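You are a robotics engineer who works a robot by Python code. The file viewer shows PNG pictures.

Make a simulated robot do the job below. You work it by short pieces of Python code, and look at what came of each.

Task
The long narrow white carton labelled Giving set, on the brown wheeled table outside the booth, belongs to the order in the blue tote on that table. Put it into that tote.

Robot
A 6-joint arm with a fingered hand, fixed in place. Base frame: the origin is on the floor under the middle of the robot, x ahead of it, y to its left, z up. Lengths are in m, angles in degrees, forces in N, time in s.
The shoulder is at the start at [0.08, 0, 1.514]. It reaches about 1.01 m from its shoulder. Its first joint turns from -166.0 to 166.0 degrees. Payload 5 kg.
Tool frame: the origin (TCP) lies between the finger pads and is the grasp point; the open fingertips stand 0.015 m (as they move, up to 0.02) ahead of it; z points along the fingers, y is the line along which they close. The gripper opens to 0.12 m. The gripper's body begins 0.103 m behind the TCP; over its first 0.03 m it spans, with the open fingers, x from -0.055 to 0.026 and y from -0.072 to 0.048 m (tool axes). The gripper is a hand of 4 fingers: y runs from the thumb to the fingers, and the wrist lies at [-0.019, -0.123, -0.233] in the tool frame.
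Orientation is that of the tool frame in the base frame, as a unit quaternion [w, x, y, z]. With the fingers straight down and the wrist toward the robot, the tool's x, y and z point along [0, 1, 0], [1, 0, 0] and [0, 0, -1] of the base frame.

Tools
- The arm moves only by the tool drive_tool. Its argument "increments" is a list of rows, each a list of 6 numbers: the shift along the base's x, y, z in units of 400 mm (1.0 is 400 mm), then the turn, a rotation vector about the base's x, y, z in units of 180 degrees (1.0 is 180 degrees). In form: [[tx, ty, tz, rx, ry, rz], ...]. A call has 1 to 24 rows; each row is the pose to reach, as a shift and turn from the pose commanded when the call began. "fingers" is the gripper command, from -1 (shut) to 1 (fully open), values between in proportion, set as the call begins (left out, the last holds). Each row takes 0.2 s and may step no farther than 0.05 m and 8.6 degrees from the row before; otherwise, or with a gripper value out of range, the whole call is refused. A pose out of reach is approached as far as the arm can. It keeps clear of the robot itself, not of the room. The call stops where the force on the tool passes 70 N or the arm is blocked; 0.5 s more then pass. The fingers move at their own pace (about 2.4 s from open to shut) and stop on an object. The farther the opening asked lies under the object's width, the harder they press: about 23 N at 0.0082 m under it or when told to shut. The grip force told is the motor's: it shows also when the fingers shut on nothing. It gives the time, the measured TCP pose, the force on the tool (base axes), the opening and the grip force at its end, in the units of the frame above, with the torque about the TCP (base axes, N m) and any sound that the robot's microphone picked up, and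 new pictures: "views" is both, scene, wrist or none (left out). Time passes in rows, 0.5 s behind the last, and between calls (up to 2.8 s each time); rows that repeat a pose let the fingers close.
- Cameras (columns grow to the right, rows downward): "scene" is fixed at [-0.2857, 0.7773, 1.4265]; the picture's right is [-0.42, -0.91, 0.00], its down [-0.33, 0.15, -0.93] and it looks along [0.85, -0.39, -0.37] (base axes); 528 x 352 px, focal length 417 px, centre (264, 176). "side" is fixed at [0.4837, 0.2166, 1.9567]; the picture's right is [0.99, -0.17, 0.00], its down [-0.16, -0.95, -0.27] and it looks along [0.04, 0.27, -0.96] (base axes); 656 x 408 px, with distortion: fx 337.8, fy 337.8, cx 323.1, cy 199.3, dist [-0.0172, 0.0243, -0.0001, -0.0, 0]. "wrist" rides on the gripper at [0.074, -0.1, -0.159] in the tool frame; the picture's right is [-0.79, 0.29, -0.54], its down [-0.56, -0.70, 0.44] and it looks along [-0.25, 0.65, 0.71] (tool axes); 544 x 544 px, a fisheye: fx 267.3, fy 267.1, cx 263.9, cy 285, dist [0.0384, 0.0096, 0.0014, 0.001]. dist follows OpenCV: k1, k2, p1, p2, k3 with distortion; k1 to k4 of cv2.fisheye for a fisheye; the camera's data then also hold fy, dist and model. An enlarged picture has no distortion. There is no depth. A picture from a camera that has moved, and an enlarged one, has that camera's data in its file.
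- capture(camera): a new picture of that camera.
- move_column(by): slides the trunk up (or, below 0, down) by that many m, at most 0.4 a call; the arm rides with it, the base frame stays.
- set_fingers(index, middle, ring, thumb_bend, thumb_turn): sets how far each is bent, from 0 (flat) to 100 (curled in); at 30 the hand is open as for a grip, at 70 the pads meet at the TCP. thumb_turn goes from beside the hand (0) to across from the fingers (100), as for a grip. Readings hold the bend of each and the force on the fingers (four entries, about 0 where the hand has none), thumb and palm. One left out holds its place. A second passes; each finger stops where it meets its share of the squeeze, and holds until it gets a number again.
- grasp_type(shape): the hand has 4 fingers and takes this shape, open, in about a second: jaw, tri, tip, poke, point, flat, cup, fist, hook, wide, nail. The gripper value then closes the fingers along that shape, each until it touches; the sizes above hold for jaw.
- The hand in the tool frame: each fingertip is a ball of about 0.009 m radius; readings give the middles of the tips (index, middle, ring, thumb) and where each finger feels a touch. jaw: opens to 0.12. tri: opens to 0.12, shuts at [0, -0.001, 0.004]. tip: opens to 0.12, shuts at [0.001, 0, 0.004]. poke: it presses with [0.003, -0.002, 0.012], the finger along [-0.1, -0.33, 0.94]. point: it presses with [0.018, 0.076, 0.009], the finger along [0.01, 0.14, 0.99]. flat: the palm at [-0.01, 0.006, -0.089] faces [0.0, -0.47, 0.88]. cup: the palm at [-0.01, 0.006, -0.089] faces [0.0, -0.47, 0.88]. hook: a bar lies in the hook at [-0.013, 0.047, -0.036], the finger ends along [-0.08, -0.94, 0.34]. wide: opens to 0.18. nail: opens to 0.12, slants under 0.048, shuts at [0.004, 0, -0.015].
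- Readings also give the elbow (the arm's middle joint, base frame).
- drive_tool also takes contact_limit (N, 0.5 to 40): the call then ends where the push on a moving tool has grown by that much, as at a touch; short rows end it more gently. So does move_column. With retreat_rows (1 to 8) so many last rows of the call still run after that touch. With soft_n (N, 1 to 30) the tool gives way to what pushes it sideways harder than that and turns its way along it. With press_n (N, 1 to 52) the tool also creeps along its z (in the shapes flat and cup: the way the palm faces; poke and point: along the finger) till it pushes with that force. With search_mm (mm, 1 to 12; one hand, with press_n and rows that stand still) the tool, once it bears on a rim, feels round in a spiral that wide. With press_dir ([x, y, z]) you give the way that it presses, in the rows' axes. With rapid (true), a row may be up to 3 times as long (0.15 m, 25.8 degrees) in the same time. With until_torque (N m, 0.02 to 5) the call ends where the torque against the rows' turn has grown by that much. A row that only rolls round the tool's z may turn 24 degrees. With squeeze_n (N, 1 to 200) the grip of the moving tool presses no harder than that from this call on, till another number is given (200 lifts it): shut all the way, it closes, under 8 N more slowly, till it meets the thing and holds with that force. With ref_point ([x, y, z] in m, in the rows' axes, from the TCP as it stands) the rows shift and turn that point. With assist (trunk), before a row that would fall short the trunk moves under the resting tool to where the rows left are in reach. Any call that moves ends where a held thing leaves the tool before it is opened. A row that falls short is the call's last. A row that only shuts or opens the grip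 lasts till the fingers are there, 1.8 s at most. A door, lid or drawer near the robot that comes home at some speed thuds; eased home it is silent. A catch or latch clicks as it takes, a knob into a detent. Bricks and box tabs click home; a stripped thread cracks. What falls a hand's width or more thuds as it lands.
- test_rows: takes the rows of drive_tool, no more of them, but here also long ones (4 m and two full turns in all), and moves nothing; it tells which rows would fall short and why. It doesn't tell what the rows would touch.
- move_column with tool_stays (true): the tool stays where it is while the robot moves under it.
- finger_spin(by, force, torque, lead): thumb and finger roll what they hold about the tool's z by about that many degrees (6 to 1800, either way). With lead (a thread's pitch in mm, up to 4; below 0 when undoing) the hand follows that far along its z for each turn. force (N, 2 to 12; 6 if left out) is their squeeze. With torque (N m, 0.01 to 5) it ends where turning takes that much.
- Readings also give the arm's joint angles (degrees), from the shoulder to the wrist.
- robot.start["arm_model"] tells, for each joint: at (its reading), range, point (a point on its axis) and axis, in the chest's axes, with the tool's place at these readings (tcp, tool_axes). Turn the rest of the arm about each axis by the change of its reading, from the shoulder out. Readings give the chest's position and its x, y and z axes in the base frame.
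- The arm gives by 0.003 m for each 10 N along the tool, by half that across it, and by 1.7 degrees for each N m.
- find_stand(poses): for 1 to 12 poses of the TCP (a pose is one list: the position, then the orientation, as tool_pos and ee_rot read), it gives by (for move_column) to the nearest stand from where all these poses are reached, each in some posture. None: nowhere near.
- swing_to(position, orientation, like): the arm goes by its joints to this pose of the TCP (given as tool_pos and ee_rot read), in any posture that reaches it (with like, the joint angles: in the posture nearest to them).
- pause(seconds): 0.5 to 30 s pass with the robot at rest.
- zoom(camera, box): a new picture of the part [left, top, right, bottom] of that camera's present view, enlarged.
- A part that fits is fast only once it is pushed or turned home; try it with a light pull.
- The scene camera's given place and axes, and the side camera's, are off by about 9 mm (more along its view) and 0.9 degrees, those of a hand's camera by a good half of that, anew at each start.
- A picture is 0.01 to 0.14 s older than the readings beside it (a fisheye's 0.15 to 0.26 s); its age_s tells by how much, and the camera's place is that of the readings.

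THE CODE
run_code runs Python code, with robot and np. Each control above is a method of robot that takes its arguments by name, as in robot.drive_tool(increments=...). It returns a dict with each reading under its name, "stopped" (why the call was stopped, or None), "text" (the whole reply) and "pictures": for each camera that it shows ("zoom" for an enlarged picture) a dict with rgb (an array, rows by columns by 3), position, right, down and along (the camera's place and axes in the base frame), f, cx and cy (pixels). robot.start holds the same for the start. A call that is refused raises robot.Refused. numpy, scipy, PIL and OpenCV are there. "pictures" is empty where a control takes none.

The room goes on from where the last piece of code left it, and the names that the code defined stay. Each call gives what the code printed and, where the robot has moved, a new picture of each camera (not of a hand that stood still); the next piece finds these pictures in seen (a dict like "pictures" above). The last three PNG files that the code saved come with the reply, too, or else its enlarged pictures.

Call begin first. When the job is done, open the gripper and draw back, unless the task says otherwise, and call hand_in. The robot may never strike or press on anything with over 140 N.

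Request:
begin()

```text
The code runs in /workdir/runs/start0.
t: 0.0
tool_pos: [0.3849, 0.603, 1.2564]
ee_rot: [0.0, 0.706, 0.708, 0.0]
force: [-0.6, -0.1, 0.1]
moment: [0.01, 0.02, 0.0]
gripper_width: 0.1196
gripper_force: 0.1
shape: jaw
bend: [30.0, 30.0, 30.0, 30.0, 97.0]
finger forces: [0.0, 0.1, 0.0, 0.0, 0.0, 0.0]
fingertips: [[0.0082, 0.0679, 0.0042], [-0.0145, 0.0691, 0.0049], [-0.0364, 0.0693, -0.0001], [-0.0005, -0.069, 0.0022]]
joint angles: [-72.7, 50.3, 0.0, 83.3, -39.3, -114.9, 49.7]
elbow: [0.177, 0.323, 1.2836]
trunk travel left (down, up): [-0.793, 0.047]
chest position: [-0.0002, -0.0007, 1.5143]
chest axes: [[1.0, 0.0004, -0.0001], [-0.0004, 1.0, -0.0002], [0.0001, 0.0002, 1.0]]
at 0 s; pictures: scene, wrist, side
```

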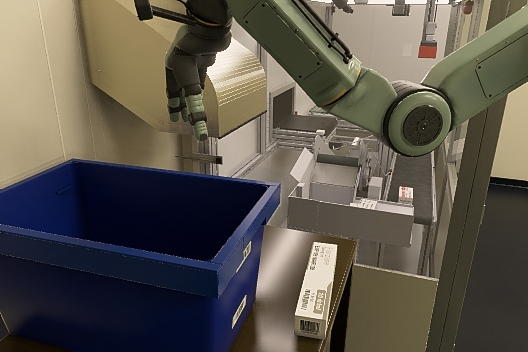

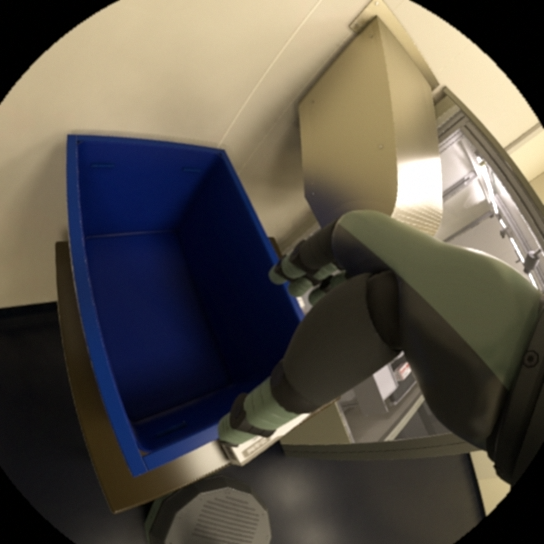

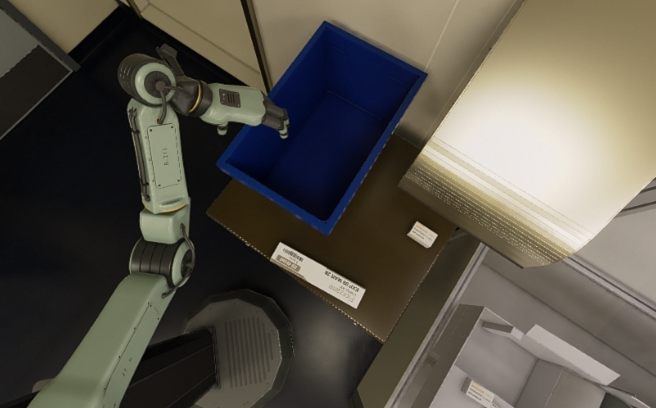

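```python
print(robot.start.keys())
print(robot.start['arm_model'])
for k,v in robot.start['pictures'].items():
    print(k,{a:b for a,b in v.items() if a!='rgb'})
z1=robot.zoom(camera='side',box=[255,225,385,325])
z2=robot.zoom(camera='scene',box=[260,225,380,350])
z3=robot.zoom(camera='side',box=[190,0,470,350])
for z in (z1,z2,z3):
    print({a:b for a,b in z['pictures']['zoom'].items() if a!='rgb'}, z['pictures']['zoom']['rgb'].shape)
```

```text
dict_keys(['stopped', 'text', 't', 'tool_pos', 'ee_rot', 'force', 'moment', 'gripper_width', 'gripper_force', 'shape', 'bend', 'finger forces', 'fingertips', 'joint angles', 'elbow', 'trunk travel left (down, up)', 'chest position', 'chest axes', 'pictures', 'arm_model'])
{'at': [-72.68, 50.28, 0.0, 83.33, -39.26, -114.9, 49.65], 'range': [[-164.0, 164.0], [-66.0, 124.0], [0.0, 0.0], [2.0, 147.0], [-164.0, 164.0], [-115.0, 115.0], [-172.0, 172.0]], 'point': [[0.0799, -0.0004, 0.1051], [0.0799, -0.0003, 0.0001], [0.1079, 0.0894, -0.078], [0.1805, 0.3223, -0.2302], [0.2119, 0.4229, -0.1832], [0.2617, 0.5826, -0.0237], [0.3038, 0.5827, -0.0797]], 'axis': [[0.0001, 0.0002, -1.0], [0.9547, -0.2977, 0.0], [0.0, 0.0, 0.0], [0.9547, -0.2977, 0.0], [0.2155, 0.691, 0.69], [0.6092, -0.6474, 0.4581], [0.6015, 0.0008, -0.7989]], 'slides': [False, False, False, False, False, False, False], 'tcp': [0.3845, 0.6023, -0.2568], 'tool_axes': [[-0.0005, 1.0, 0.0006], [1.0, 0.0005, -0.0004], [-0.0004, 0.0006, -1.0]]}
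scene {'position': array([-0.2857,  0.7773,  1.4265]), 'right': array([-0.416 , -0.9094,  0.    ]), 'down': array([-0.3341,  0.1528, -0.93  ]), 'along': array([ 0.8458, -0.3869, -0.3674]), 'f': 417.2, 'cx': 264.0, 'cy': 176.0, 'age_s': 0.043}
wrist {'position': array([0.2832, 0.6771, 1.4164]), 'right': array([ 0.2886, -0.7887,  0.5428]), 'down': array([-0.7   , -0.5606, -0.4423]), 'along': array([ 0.6531, -0.2522, -0.714 ]), 'f': 267.3, 'cx': 263.9, 'cy': 285.0, 'fy': 267.1, 'dist': array([0.0384, 0.0096, 0.0014, 0.001 ]), 'model': 'fisheye', 'age_s': 0.226}
side {'position': array([0.4837, 0.2166, 1.9567]), 'right': array([ 0.9862, -0.1658,  0.    ]), 'down': array([-0.1597, -0.9495, -0.27  ]), 'along': array([ 0.0448,  0.2663, -0.9629]), 'f': 337.8, 'cx': 323.1, 'cy': 199.3, 'fy': 337.8, 'dist': array([-0.0172,  0.0243, -0.0001, -0.    ,  0.    ]), 'model': 'radial', 'age_s': 0.09}
{'position': array([0.4837, 0.2166, 1.9567]), 'right': array([ 0.9862, -0.1658,  0.    ]), 'down': array([-0.1597, -0.9495, -0.27  ]), 'along': array([ 0.0448,  0.2663, -0.9629]), 'f': 1386.5, 'cx': 340.7, 'cy': -105.6, 'age_s': 0.09} (412, 656, 3)
{'position': array([-0.2857,  0.7773,  1.4265]), 'right': array([-0.416 , -0.9094,  0.    ]), 'down': array([-0.3341,  0.1528, -0.93  ]), 'along': array([ 0.8458, -0.3869, -0.3674]), 'f': 1174.9, 'cx': 106.3, 'cy': -138.0, 'age_s': 0.043} (352, 528, 3)
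{'position': array([0.4837, 0.2166, 1.9567]), 'right': array([ 0.9862, -0.1658,  0.    ]), 'down': array([-0.1597, -0.9495, -0.27  ]), 'along': array([ 0.0448,  0.2663, -0.9629]), 'f': 396.0, 'cx': 319.8, 'cy': 234.2, 'age_s': 0.09} (412, 656, 3)
at 0 s; pictures: 002_zoom.png, 003_zoom.png, 004_zoom.png
```

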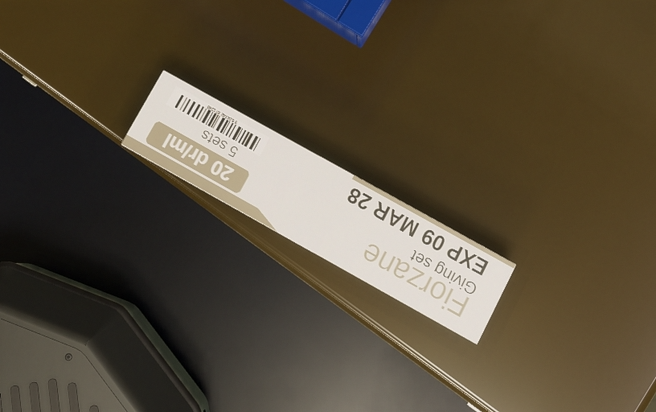

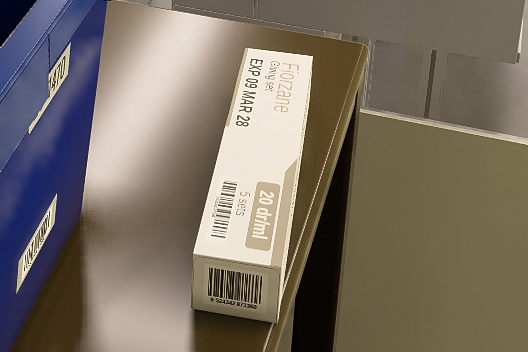

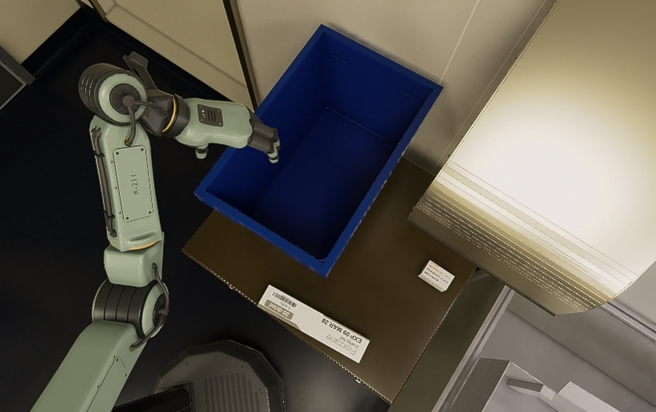

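```python
import cv2
from scipy.spatial.transform import Rotation as Rot
np.set_printoptions(precision=4,suppress=True)
def ray(p,u,v):
    K=np.array([[p['f'],0,p['cx']],[0,p.get('fy',p['f']),p['cy']],[0,0,1.]])
    pt=np.array([[[u,v]]],float)
    if p.get('model')=='fisheye': x,y=cv2.fisheye.undistortPoints(pt,K,np.array(p['dist']))[0,0]
    elif 'dist' in p: x,y=cv2.undistortPoints(pt,K,np.array(p['dist']))[0,0]
    else: x,y=(u-p['cx'])/p['f'],(v-p['cy'])/p['f']
    d=x*np.array(p['right'])+y*np.array(p['down'])+np.array(p['along'])
    return np.array(p['position']),d/np.linalg.norm(d)
def tri(*rs):
    A=np.zeros((3,3));b=np.zeros(3)
    for o,d in rs:
        M=np.eye(3)-np.outer(d,d);A+=M;b+=M@o
    X=np.linalg.solve(A,b)
    return X,[round(float(np.linalg.norm(np.cross(X-o,d))),4) for o,d in rs]
def onz(r,z):
    o,d=r;return o+d*(z-o[2])/d[2]
def proj(p,X):
    d=np.array(X)-p['position'];c=np.array([d@p['right'],d@p['down'],d@p['along']])
    K=np.array([[p['f'],0,p['cx']],[0,p.get('fy',p['f']),p['cy']],[0,0,1.]])
    if p.get('model')=='fisheye':
        return cv2.fisheye.projectPoints(c.reshape(1,1,3),np.zeros(3),np.zeros(3),K,np.array(p['dist']))[0][0,0]
    return cv2.projectPoints(c.reshape(1,1,3),np.zeros(3),np.zeros(3),K,np.array(p.get('dist',np.zeros(5))))[0][0,0]
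P1=z1['pictures']['zoom'];P2=z2['pictures']['zoom'];S=robot.start['pictures']
cs={}
for n,a,b in [('A',(163,70),(193,254)),('B',(516,265),(245,48)),('C',(477,344),(312,56)),('D',(122,143),(281,267))]:
    X,e=tri(ray(P1,*a),ray(P2,*b));cs[n]=X;print(n,X,e)
print(np.linalg.norm(cs['A']-cs['B']),np.linalg.norm(cs['A']-cs['D']),np.linalg.norm(cs['B']-cs['C']))
for n,a,b,w in [('NR',(217,165),(218,268),(135,476)),('FR',(328,235),(280,184),None),('FL',(427,75),(72,159),(224,150)),('NL',(325,21),None,(68,135))]:
    rs=[ray(S['side'],*a)]
    if b: rs.append(ray(S['scene'],*b))
    if w: rs.append(ray(S['wrist'],*w))
    print(n,*tri(*rs))
# carton height
for top,bot in [('A',(192,309)),('D',(277,323))]:
    o,d=ray(P2,*bot); X,e=tri((o,d),(cs[top],np.array([0,0,1.])));print(top,X,e)
print('table corner',tri(ray(S['side'],384,343),ray(P2,366,43)))
print('table corner2',tri(ray(S['side'],206,212),ray(S['wrist'],113,513)))
```

```text
A [0.3643 0.4081 0.8021] [0.0027, 0.0027]
B [0.6242 0.2051 0.798 ] [0.0024, 0.0024]
C [0.5815 0.1509 0.7981] [0.0023, 0.0023]
D [0.3229 0.3537 0.8023] [0.0029, 0.0029]
0.3297868522917966 0.06835830708872309 0.06904909592714811
NR [0.2431 0.6125 1.0583] [0.0029, 0.0022, 0.004]
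FR [0.5224 0.3663 1.0485] [0.0001, 0.0001]
FL [0.91   0.8019 1.0572] [0.0038, 0.0069, 0.0091]
NL [0.6303 1.0455 1.065 ] [0.0045, 0.0045]
A [0.3635 0.4066 0.7472] [0.0017, 0.0017]
D [0.3221 0.3526 0.7471] [0.0014, 0.0014]
table corner (array([0.6563, 0.0242, 0.7428]), [0.003, 0.003])
table corner2 (array([0.1163, 0.565 , 0.7801]), [0.0002, 0.0002])
at 0 s; pictures: none, as the robot has not moved
```

```python
z4=robot.zoom(camera='scene',box=[60,0,330,180])
z5=robot.zoom(camera='side',box=[100,30,330,290])
z6=robot.zoom(camera='side',box=[360,100,656,300])
am=robot.start['arm_model']
Q0=np.array(am['at']);PT=np.array(am['point']);AX=np.array(am['axis']);RNG=np.array(am['range'])
T0=np.array(am['tcp']);R0=np.array(am['tool_axes']).T
def fk(q,h=1.5143):
    R=np.eye(3);t=np.zeros(3);pts=[];axs=[]
    for i in range(7):
        pts.append(R@PT[i]+t);axs.append(R@AX[i])
        if i==2: continue
        Ri=Rot.from_rotvec(AX[i]/np.linalg.norm(AX[i])*np.radians(q[i]-Q0[i])).as_matrix()
        t=R@(PT[i]-Ri@PT[i])+t;R=R@Ri
    off=np.array([0,0,h])
    return R@T0+t+off,R@R0,np.array(pts)+off,np.array(axs)
print(fk(Q0))
```

```text
(array([0.3845, 0.6023, 1.2575]), array([[-0.0005,  1.    , -0.0004],
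       [ 1.    ,  0.0005,  0.0006],
       [ 0.0006, -0.0004, -1.    ]]), array([[ 0.0799, -0.0004,  1.6194],
       [ 0.0799, -0.0003,  1.5144],
       [ 0.1079,  0.0894,  1.4363],
       [ 0.1805,  0.3223,  1.2841],
       [ 0.2119,  0.4229,  1.3311],
       [ 0.2617,  0.5826,  1.4906],
       [ 0.3038,  0.5827,  1.4346]]), array([[ 0.0001,  0.0002, -1.    ],
       [ 0.9547, -0.2977,  0.    ],
       [ 0.    ,  0.    ,  0.    ],
       [ 0.9547, -0.2977,  0.    ],
       [ 0.2155,  0.691 ,  0.69  ],
       [ 0.6092, -0.6474,  0.4581],
       [ 0.6015,  0.0008, -0.7989]]))
at 0 s; pictures: 005_zoom.png, 006_zoom.png, 007_zoom.png
```

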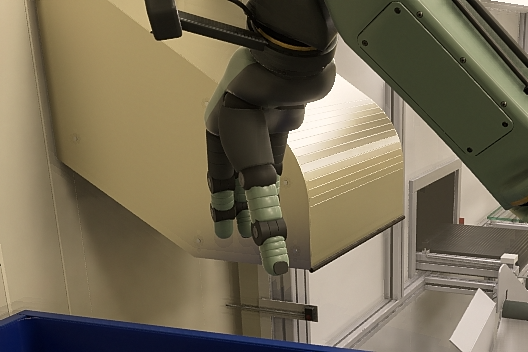

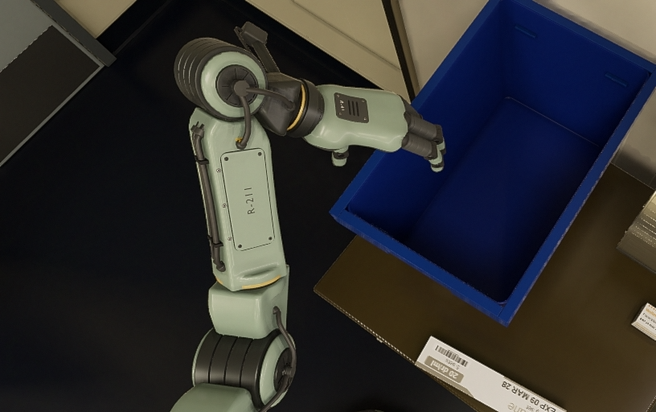

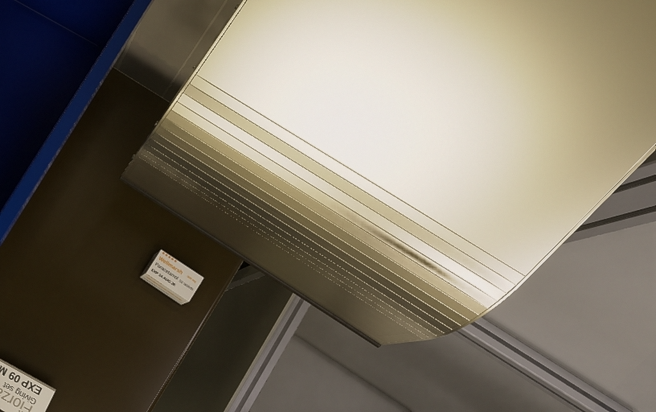

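```python
P4=z4['pictures']['zoom'];P5=z5['pictures']['zoom'];P6=z6['pictures']['zoom']
print('housing lip L',tri(ray(P4,311,271),ray(P6,122,177)))
print('housing lip R',tri(ray(P4,404,218),ray(P6,381,346)))
print('tote floor far-left corner (u-)',tri(ray(P5,505,96),ray(S['wrist'],87,236)))
print('tote floor far-left corner (u+)',onz(ray(S['wrist'],176,231),0.755))
for uv in [(68,135),(224,150),(135,476)]: print(onz(ray(S['wrist'],*uv),1.055))
for uv in [(330,212),(505,324)]: print(onz(ray(P5,*uv),1.055))
from scipy.optimize import least_squares
IDX=[0,1,3,4,5,6]
def ik(p,R,h,q0):
    def f(x):
        q=np.zeros(7);q[IDX]=x
        pp,RR,_,_=fk(q,h)
        return np.r_[pp-p,0.2*Rot.from_matrix(RR@R.T).as_rotvec()]
    x0=np.clip(np.array(q0,float)[IDX],RNG[IDX,0]+1e-3,RNG[IDX,1]-1e-3)
    s=least_squares(f,x0,bounds=(RNG[IDX,0],RNG[IDX,1]))
    q=np.zeros(7);q[IDX]=s.x
    return q,np.linalg.norm(s.fun)
def Rtool(phi,tx=0,ty=0):
    c,s=np.cos(np.radians(phi)),np.sin(np.radians(phi))
    R=np.array([[-s,c,0],[c,s,0],[0,0,-1.]]).T
    return R@Rot.from_euler('y',ty,degrees=True).as_matrix()@Rot.from_euler('x',tx,degrees=True).as_matrix()
def quat(R):
    x,y,z,w=Rot.from_matrix(R).as_quat();return [w,x,y,z]
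def Rq(q): return Rot.from_quat([q[1],q[2],q[3],q[0]]).as_matrix()
def path(p0,Ra,p1,Rb,h,q0,n=10):
    q=q0;rv=Rot.from_matrix(Rb@Ra.T).as_rotvec()
    for s in np.linspace(0,1,n+1)[1:]:
        q,e=ik(p0+(p1-p0)*s,Rot.from_rotvec(rv*s).as_matrix()@Ra,h,q)
        _,_,pts,_=fk(q,h)
        print(round(s,2),q.round(0),round(e,4),'elbow',pts[3].round(2),'wrist',pts[5].round(2))
    return q
p0=np.array(robot.start['tool_pos']);Ra=Rq(robot.start['ee_rot'])
q=path(p0,Ra,np.array([0.44,0.26,1.15]),Rtool(52),1.514,Q0)
q=path(np.array([0.44,0.26,1.15]),Rtool(52),np.array([0.473,0.279,0.78]),Rtool(52),1.514,q)
```

```text
housing lip L (array([0.7203, 0.4492, 1.1174]), [0.0026, 0.0026])
housing lip R (array([0.9795, 0.192 , 1.1115]), [0.0029, 0.0029])
tote floor far-left corner (u-) (array([0.6218, 0.9554, 0.8158]), [0.0038, 0.0038])
tote floor far-left corner (u+) [0.8583 0.7899 0.755 ]
[0.6375 1.0495 1.055 ]
[0.9246 0.7966 1.055 ]
[0.2417 0.6079 1.055 ]
[0.2414 0.6202 1.055 ]
[0.5191 0.3663 1.055 ]
0.1 [ -71.   45.    0.   93.  -37. -115.   42.] 0.0003 elbow [0.18 0.3  1.25] wrist [0.27 0.54 1.48]
0.2 [ -68.   40.    0.  102.  -34. -115.   35.] 0.0006 elbow [0.19 0.27 1.23] wrist [0.28 0.49 1.47]
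0.3 [ -65.   35.    0.  109.  -30. -115.   29.] 0.0 elbow [0.19 0.24 1.2 ] wrist [0.29 0.45 1.46]
0.4 [ -62.   31.    0.  116.  -26. -115.   23.] 0.0 elbow [0.19 0.21 1.18] wrist [0.3  0.4  1.45]
0.5 [ -57.   27.    0.  122.  -20. -114.   17.] 0.0 elbow [0.2  0.18 1.17] wrist [0.31 0.36 1.44]
0.6 [ -53.   23.    0.  127.  -14. -114.   12.] 0.0 elbow [0.2  0.15 1.15] wrist [0.32 0.32 1.43]
0.7 [ -47.   19.    0.  130.   -7. -113.    6.] 0.0 elbow [0.2  0.12 1.14] wrist [0.34 0.27 1.41]
0.8 [ -41.   16.    0.  133.    1. -112.   -1.] 0.0 elbow [0.19 0.1  1.13] wrist [0.35 0.23 1.4 ]
0.9 [ -34.   13.    0.  135.    8. -111.   -7.] 0.0 elbow [0.19 0.07 1.13] wrist [0.36 0.19 1.39]
1.0 [ -27.   11.    0.  135.   16. -111.  -15.] 0.0 elbow [0.18 0.05 1.12] wrist [0.38 0.15 1.38]
0.1 [ -27.    7.    0.  132.   15. -104.  -17.] 0.0 elbow [0.16 0.04 1.11] wrist [0.38 0.15 1.35]
0.2 [-27.   4.   0. 128.  15. -97. -19.] 0.0 elbow [0.14 0.03 1.11] wrist [0.39 0.15 1.31]
0.3 [-27.   1.   0. 124.  15. -91. -20.] 0.0 elbow [0.12 0.02 1.11] wrist [0.39 0.16 1.27]
0.4 [-27.  -1.   0. 119.  15. -84. -22.] 0.0 elbow [0.11 0.02 1.11] wrist [0.39 0.16 1.24]
0.5 [-27.  -2.   0. 114.  15. -78. -24.] 0.0 elbow [0.1  0.01 1.11] wrist [0.4  0.16 1.2 ]
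0.6 [-27.  -2.   0. 108.  15. -72. -25.] 0.0 elbow [0.1  0.01 1.11] wrist [0.4  0.16 1.16]
0.7 [-27.  -3.   0. 102.  16. -66. -27.] 0.0 elbow [0.1  0.01 1.11] wrist [0.4  0.16 1.12]
0.8 [-27.  -2.   0.  95.  17. -60. -29.] 0.0 elbow [0.1  0.01 1.11] wrist [0.41 0.17 1.09]
0.9 [-27.  -1.   0.  88.  18. -54. -31.] 0.0 elbow [0.11 0.01 1.11] wrist [0.41 0.17 1.05]
1.0 [-27.   1.   0.  80.  20. -48. -34.] 0.0 elbow [0.12 0.02 1.11] wrist [0.41 0.17 1.01]
at 0 s; pictures: none, as the robot has not moved
```

```python
last=robot.start
cmd=[np.array(last['tool_pos']),Rq(last['ee_rot'])]
def rows_to(p1,R1,step=0.03,ang=5.0,hold=0):
    p0,Ra=cmd
    d=np.array(p1)-p0;rv=Rot.from_matrix(R1@Ra.T).as_rotvec()
    n=max(1,int(np.ceil(np.linalg.norm(d)/step)),int(np.ceil(np.degrees(np.linalg.norm(rv))/ang)))
    rows=[list(np.r_[d*s/0.4,rv*s/np.pi]) for s in np.linspace(0,1,n+1)[1:]]
    return rows+[rows[-1]]*hold
def show(r):
    print({k:r.get(k) for k in ['stopped','t','tool_pos','ee_rot','force','moment','gripper_width','gripper_force','finger forces','joint angles','elbow','chest position']})
def go(p1,R1,step=0.03,ang=5.0,hold=0,**kw):
    global last,cmd
    rows=rows_to(p1,R1,step,ang,hold)
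    assert len(rows)<=24,len(rows)
    r=robot.drive_tool(increments=rows,**kw);last=r
    pm=np.array(r['tool_pos']);Rm=Rq(r['ee_rot'])
    ea=np.degrees(np.linalg.norm(Rot.from_matrix(Rm@R1.T).as_rotvec()))
    if r['stopped'] or np.linalg.norm(pm-p1)>0.004 or ea>1.5:
        print('OFF',r['text']);cmd=[pm,Rm]
    else: cmd=[np.array(p1,float),R1];show(r)
    return r
print(robot.test_rows(increments=rows_to([0.43,0.33,1.17],Rtool(52,10)))['text'])
print(Rtool(52,10))
```

```text
would fall short: row 2, 3, 4, 5, 6, 7, 8, 9, 10, 11 (row 2: joint 5 at its end (1 is at the shoulder); short by 0.019 m and 3.0 degrees; no clear posture reaches the last pose from here; it does with the tool turned by [15.0, 2.0, -2.0] degrees about the base axes; with assist the robot looks for a place from which the rows are in reach)
fingertips at the last pose, as now bent (base frame): [[0.464, 0.387, 1.155], [0.482, 0.374, 1.154], [0.5, 0.361, 1.159], [0.388, 0.276, 1.181]]
[[-0.788   0.6063 -0.1069]
 [ 0.6157  0.776  -0.1368]
 [ 0.     -0.1736 -0.9848]]
at 0 s; pictures: scene, wrist, side
```

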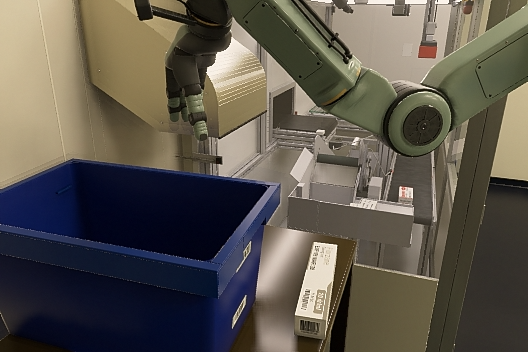

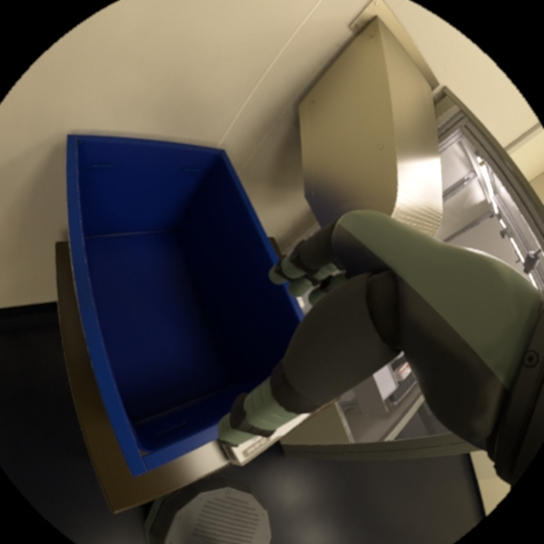

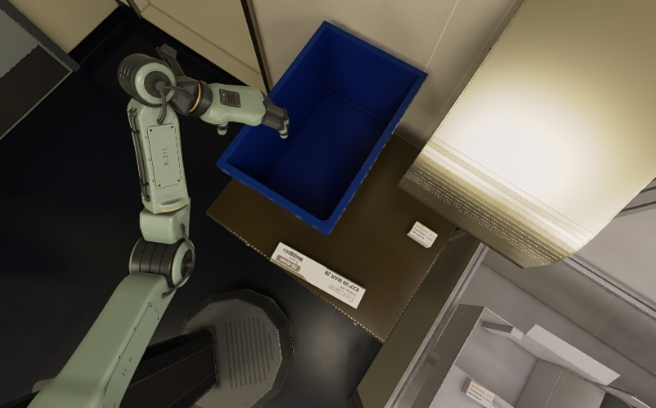

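```python
views=[seen['wrist']]
t=robot.test_rows(increments=rows_to([0.42,0.46,1.20],Rtool(30,-6)));print(t['text'])
if 'would fall short' not in t['text']:
    r=go([0.42,0.46,1.20],Rtool(30,-6),hold=2,views='wrist');views.append(r['pictures']['wrist'])
```

```text
every row is in reach
fingertips at the last pose, as now bent (base frame): [[0.475, 0.5, 1.204], [0.487, 0.482, 1.203], [0.497, 0.463, 1.208], [0.36, 0.425, 1.192]]
{'stopped': None, 't': 2.2, 'tool_pos': [0.4202, 0.4592, 1.1989], 'ee_rot': [0.025, 0.501, 0.864, 0.045], 'force': [0.2, -0.4, -0.6], 'moment': [-0.01, -0.01, -0.03], 'gripper_width': 0.1197, 'gripper_force': 0.1, 'finger forces': [0.0, 0.1, 0.0, 0.0, 0.0, 0.0], 'joint angles': [-58.8, 24.9, 0.0, 120.6, -19.9, -105.4, 16.6], 'elbow': [0.1862, 0.1739, 1.1582], 'chest position': [-0.0002, -0.0008, 1.5143]}
at 2 s; pictures: scene, wrist, side
```

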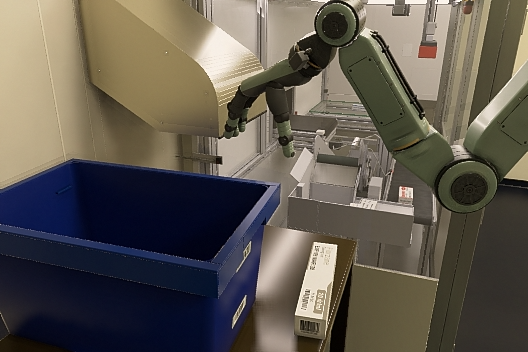

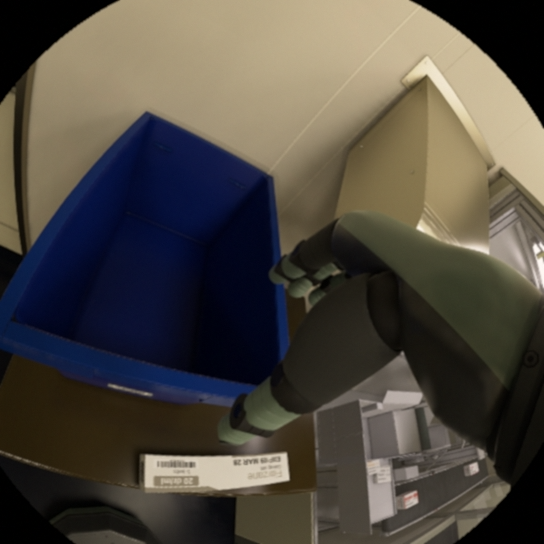

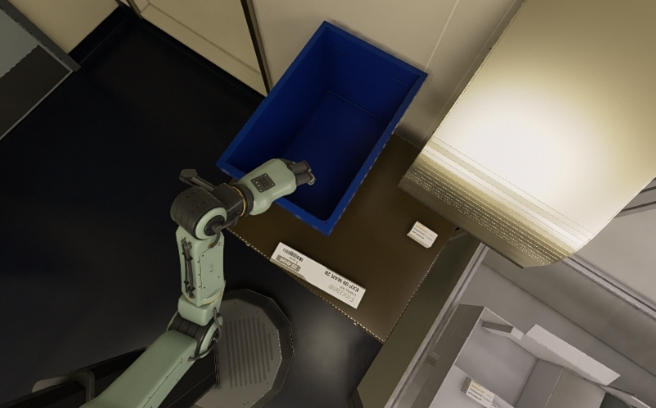

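```python
from PIL import Image
w1=robot.zoom(camera='wrist',box=[125,430,305,510])['pictures']['zoom']
w2=robot.zoom(camera='wrist',box=[0,100,310,410])['pictures']['zoom']
w3=robot.zoom(camera='scene',box=[210,0,528,220])['pictures']['zoom']
def gam(p,g=0.55): return (255*(p['rgb']/255.)**g).astype(np.uint8)
Image.fromarray(w1['rgb']).save('a.png');Image.fromarray(gam(w2)).save('b.png');Image.fromarray(gam(w3,0.8)).save('c.png')
qq=np.array(last['joint angles']);_,_,pts,axs=fk(qq)
print([proj(w3,x).round(0) for x in pts],w3['f'],[(x-w3['position'])@w3['along'] for x in pts])
print(fk(qq)[0],last['tool_pos'])
```

```text
[array([ 793., -239.]), array([747., -91.]), array([645.,  44.]), array([426., 279.]), array([346., 216.]), array([234.,  25.]), array([189.,  77.])] 667.5 [np.float64(0.5392451500000001), np.float64(0.5777996655144028), np.float64(0.624054161366795), np.float64(0.7295910600208569), np.float64(0.7147622037996275), np.float64(0.6587980191657622), np.float64(0.7033112687892683)]
[0.4201 0.4585 1.2007] [0.4202, 0.4592, 1.1989]
at 2 s; pictures: a.png, b.png, c.png
```

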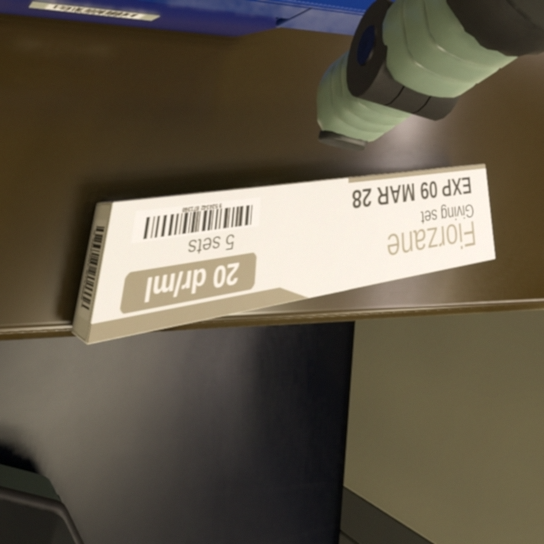

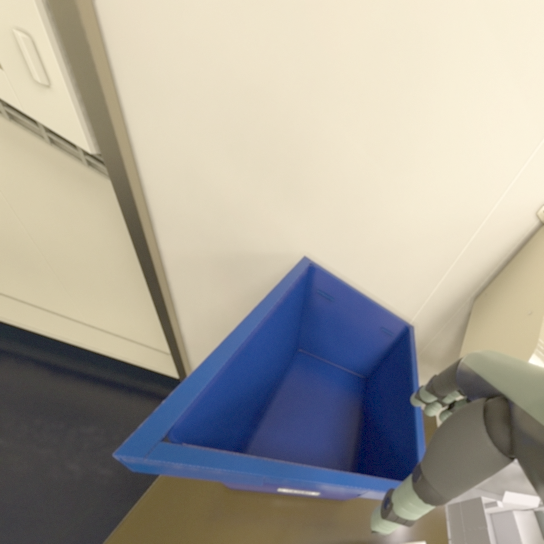

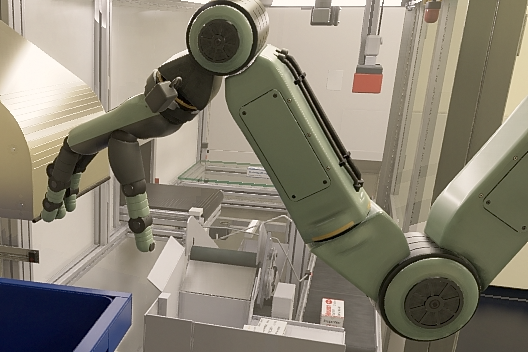

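```python
for n,a,b,w in [('A',(163,70),(193,254),(112,202)),('B',(516,265),(245,48),(485,164)),('C',(477,344),(312,56),(495,259)),('D',(122,143),(281,267),(87,344))]:
    print(n,*tri(ray(P1,*a),ray(P2,*b),ray(w1,*w)),onz(ray(w1,*w),0.80))
print('floor u-',tri(ray(P5,505,96),ray(w2,299,350)))
print('floor u+',tri(ray(S['wrist'],176,231),ray(w2,365,377)),onz(ray(w2,365,377),0.755))
print('NR',tri(ray(P5,330,212),ray(w2,113,457),ray(S['wrist'],135,476),ray(S['scene'],218,268)))
print('NR inner',onz(ray(w2,161,441),1.055),onz(ray(P5,345,209),1.055))
print('NL',tri(ray(w2,305,256),ray(S['side'],325,21),ray(S['wrist'],68,135)))
print('FL',tri(ray(w2,413,326),ray(S['side'],427,75),ray(S['scene'],72,159)))
print('base corner',onz(ray(w2,226,488),0.747),onz(ray(w2,352,501),0.747))
a=robot.zoom(camera='side',box=[215,15,435,240])['pictures']['zoom']
b=robot.zoom(camera='scene',box=[150,160,400,352])['pictures']['zoom']
Image.fromarray(gam(a,0.45)).resize((1312,824),Image.LANCZOS).save('a.png');Image.fromarray(gam(b,0.6)).resize((1056,704),Image.LANCZOS).save('b.png')
```

```text
A [0.3663 0.403  0.8027] [0.0071, 0.0035, 0.009] [0.3688 0.3937 0.8   ]
B [0.6242 0.2006 0.8043] [0.0066, 0.0069, 0.0114] [0.6321 0.1858 0.8   ]
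C [0.581  0.1468 0.8048] [0.0065, 0.0069, 0.0113] [0.5878 0.1307 0.8   ]
D [0.3242 0.3485 0.8039] [0.0074, 0.0039, 0.0095] [0.3257 0.338  0.8   ]
floor u- (array([0.6301, 0.969 , 0.7845]), [0.0099, 0.0099])
floor u+ (array([0.822 , 0.7833, 0.7945]), [0.0015, 0.0015]) [0.8584 0.8058 0.755 ]
NR (array([0.2418, 0.6121, 1.0582]), [0.0063, 0.0051, 0.0035, 0.0023])
NR inner [0.2693 0.6113 1.055 ] [0.2687 0.6216 1.055 ]
NL (array([0.6321, 1.0461, 1.063 ]), [0.0027, 0.0057, 0.0035])
FL (array([0.9127, 0.8033, 1.0559]), [0.009, 0.0047, 0.0057])
base corner [0.3106 0.6102 0.747 ] [0.5315 0.4112 0.747 ]
at 2 s; pictures: a.png, b.png
```

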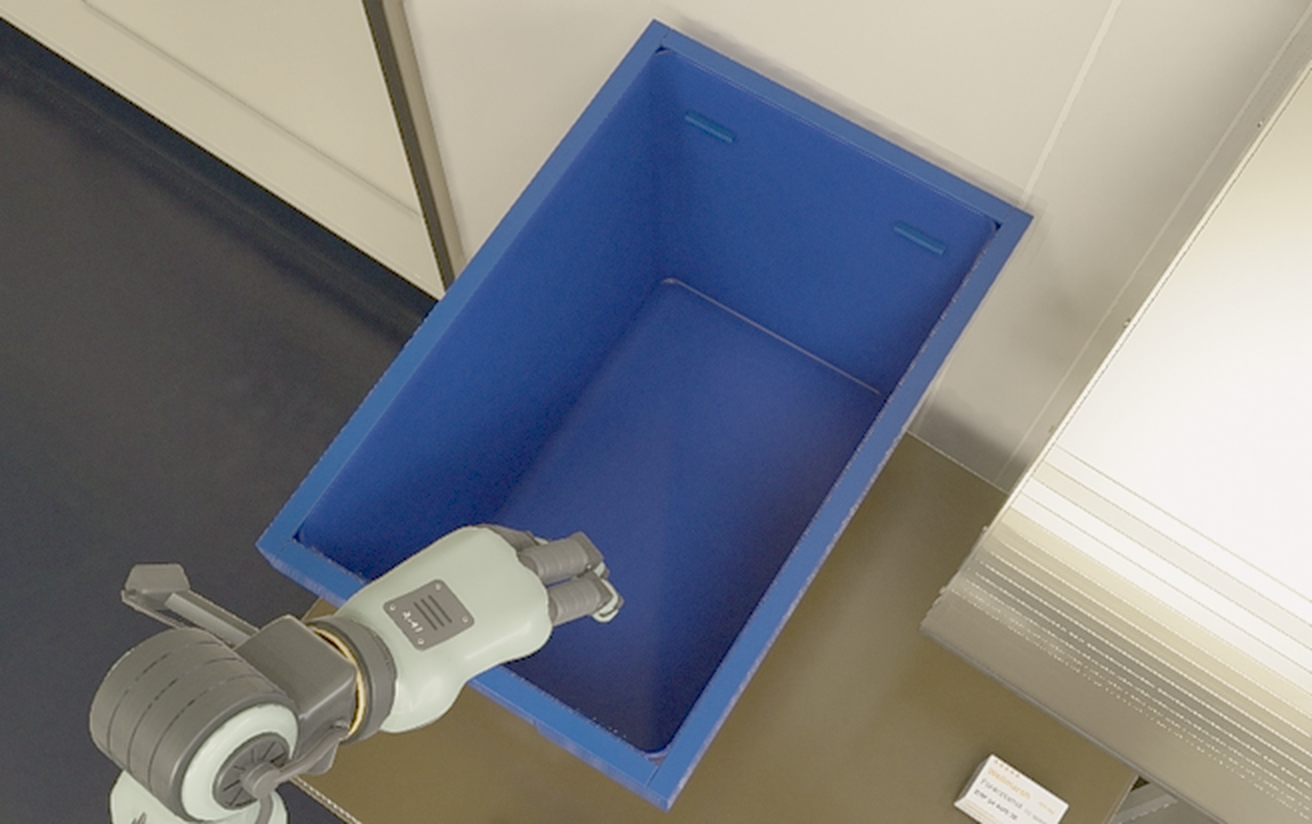

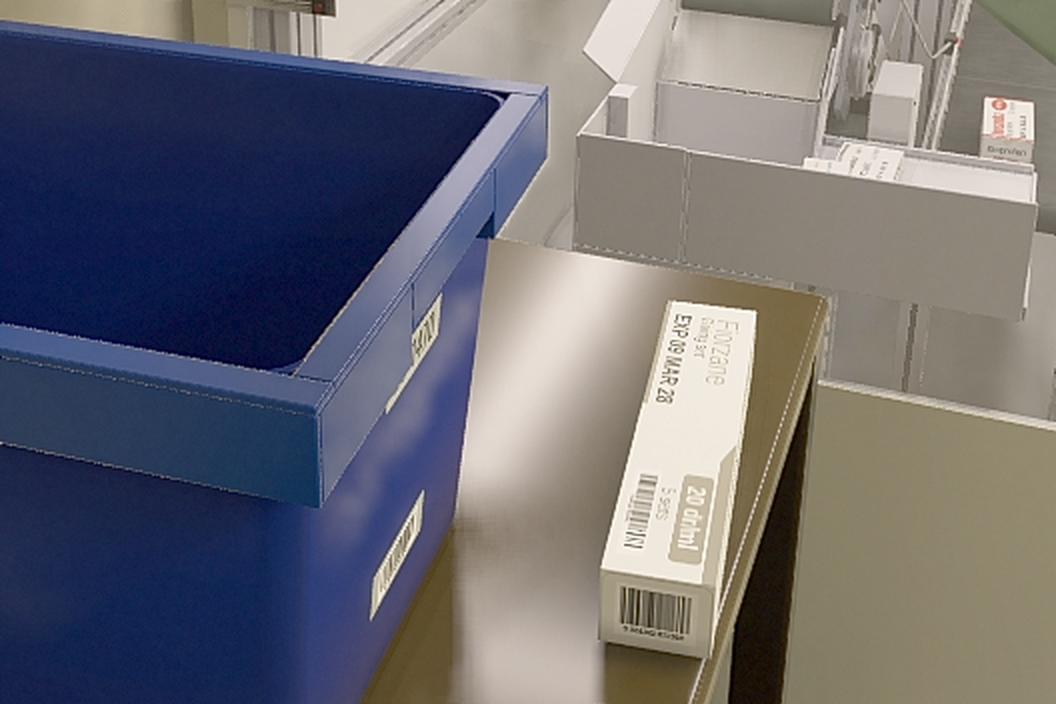

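```python
PA=a;PB=b
pc=np.array([0.476,0.270,0.80])
yv=np.array([np.cos(np.radians(51.7)),np.sin(np.radians(51.7)),0])
tgt=np.array([0.476,0.270,1.12])-0.03*yv
t=robot.test_rows(increments=rows_to(tgt,Rtool(51.7,0)));print(t['text'])
if 'would fall short' not in t['text']:
    r=go(tgt,Rtool(51.7,0),hold=2,views='wrist');views.append(r['pictures']['wrist'])
```

```text
every row is in reach
fingertips at the last pose, as now bent (base frame): [[0.493, 0.304, 1.117], [0.511, 0.291, 1.116], [0.528, 0.278, 1.121], [0.414, 0.192, 1.119]]
{'stopped': None, 't': 4.4, 'tool_pos': [0.4551, 0.2473, 1.1188], 'ee_rot': [0.0, 0.329, 0.944, 0.001], 'force': [0.3, -0.7, -0.6], 'moment': [-0.02, -0.02, 0.01], 'gripper_width': 0.1197, 'gripper_force': 0.1, 'finger forces': [0.1, 0.0, 0.0, 0.0, 0.0, 0.0], 'joint angles': [-23.8, 8.0, 0.0, 131.9, 17.0, -105.5, -18.1], 'elbow': [0.1689, 0.0393, 1.1149], 'chest position': [-0.0004, -0.0005, 1.5143]}
at 4 s; pictures: scene, wrist, side
```

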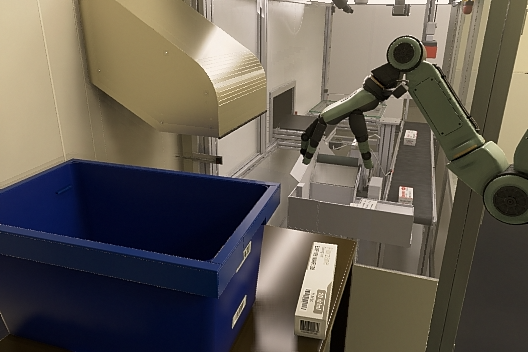

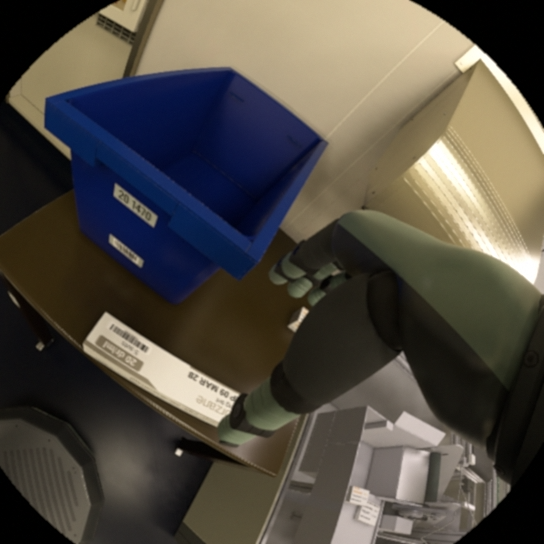

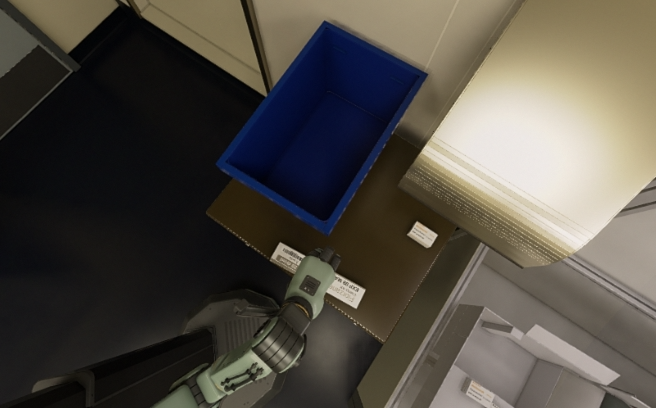

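```python
w4=robot.zoom(camera='wrist',box=[70,290,260,450])['pictures']['zoom']
w5=robot.zoom(camera='wrist',box=[70,70,310,290])['pictures']['zoom']
Image.fromarray(w4['rgb']).resize((1088,1088),Image.LANCZOS).save('a.png');Image.fromarray(gam(w5)).resize((1088,1088),Image.LANCZOS).save('b.png')
tgt=np.array([0.476,0.270,0.90])-0.01*yv
t=robot.test_rows(increments=rows_to(tgt,Rtool(51.7,0)));print(t['text'])
if 'would fall short' not in t['text']:
    r=go(tgt,Rtool(51.7,0),step=0.02,hold=2,views='wrist');views.append(r['pictures']['wrist'])
w6=robot.zoom(camera='wrist',box=[50,220,310,480])['pictures']['zoom']
Image.fromarray(w6['rgb']).resize((1088,1088),Image.LANCZOS).save('c.png')
```

```text
every row is in reach
fingertips at the last pose, as now bent (base frame): [[0.505, 0.32, 0.897], [0.523, 0.307, 0.896], [0.541, 0.293, 0.901], [0.427, 0.208, 0.899]]
{'stopped': None, 't': 7.5, 'tool_pos': [0.4708, 0.2612, 0.9003], 'ee_rot': [0.0, 0.329, 0.944, 0.0], 'force': [0.0, 0.0, -0.1], 'moment': [0.03, 0.05, -0.01], 'gripper_width': 0.1197, 'gripper_force': 0.0, 'finger forces': [0.0, 0.1, 0.0, 0.0, 0.0, 0.0], 'joint angles': [-25.0, -2.4, 0.0, 103.6, 16.8, -68.0, -28.1], 'elbow': [0.0993, 0.0083, 1.1083], 'chest position': [-0.0004, -0.001, 1.5143]}
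at 8 s; pictures: scene, wrist, side, a.png, b.png, c.png
```

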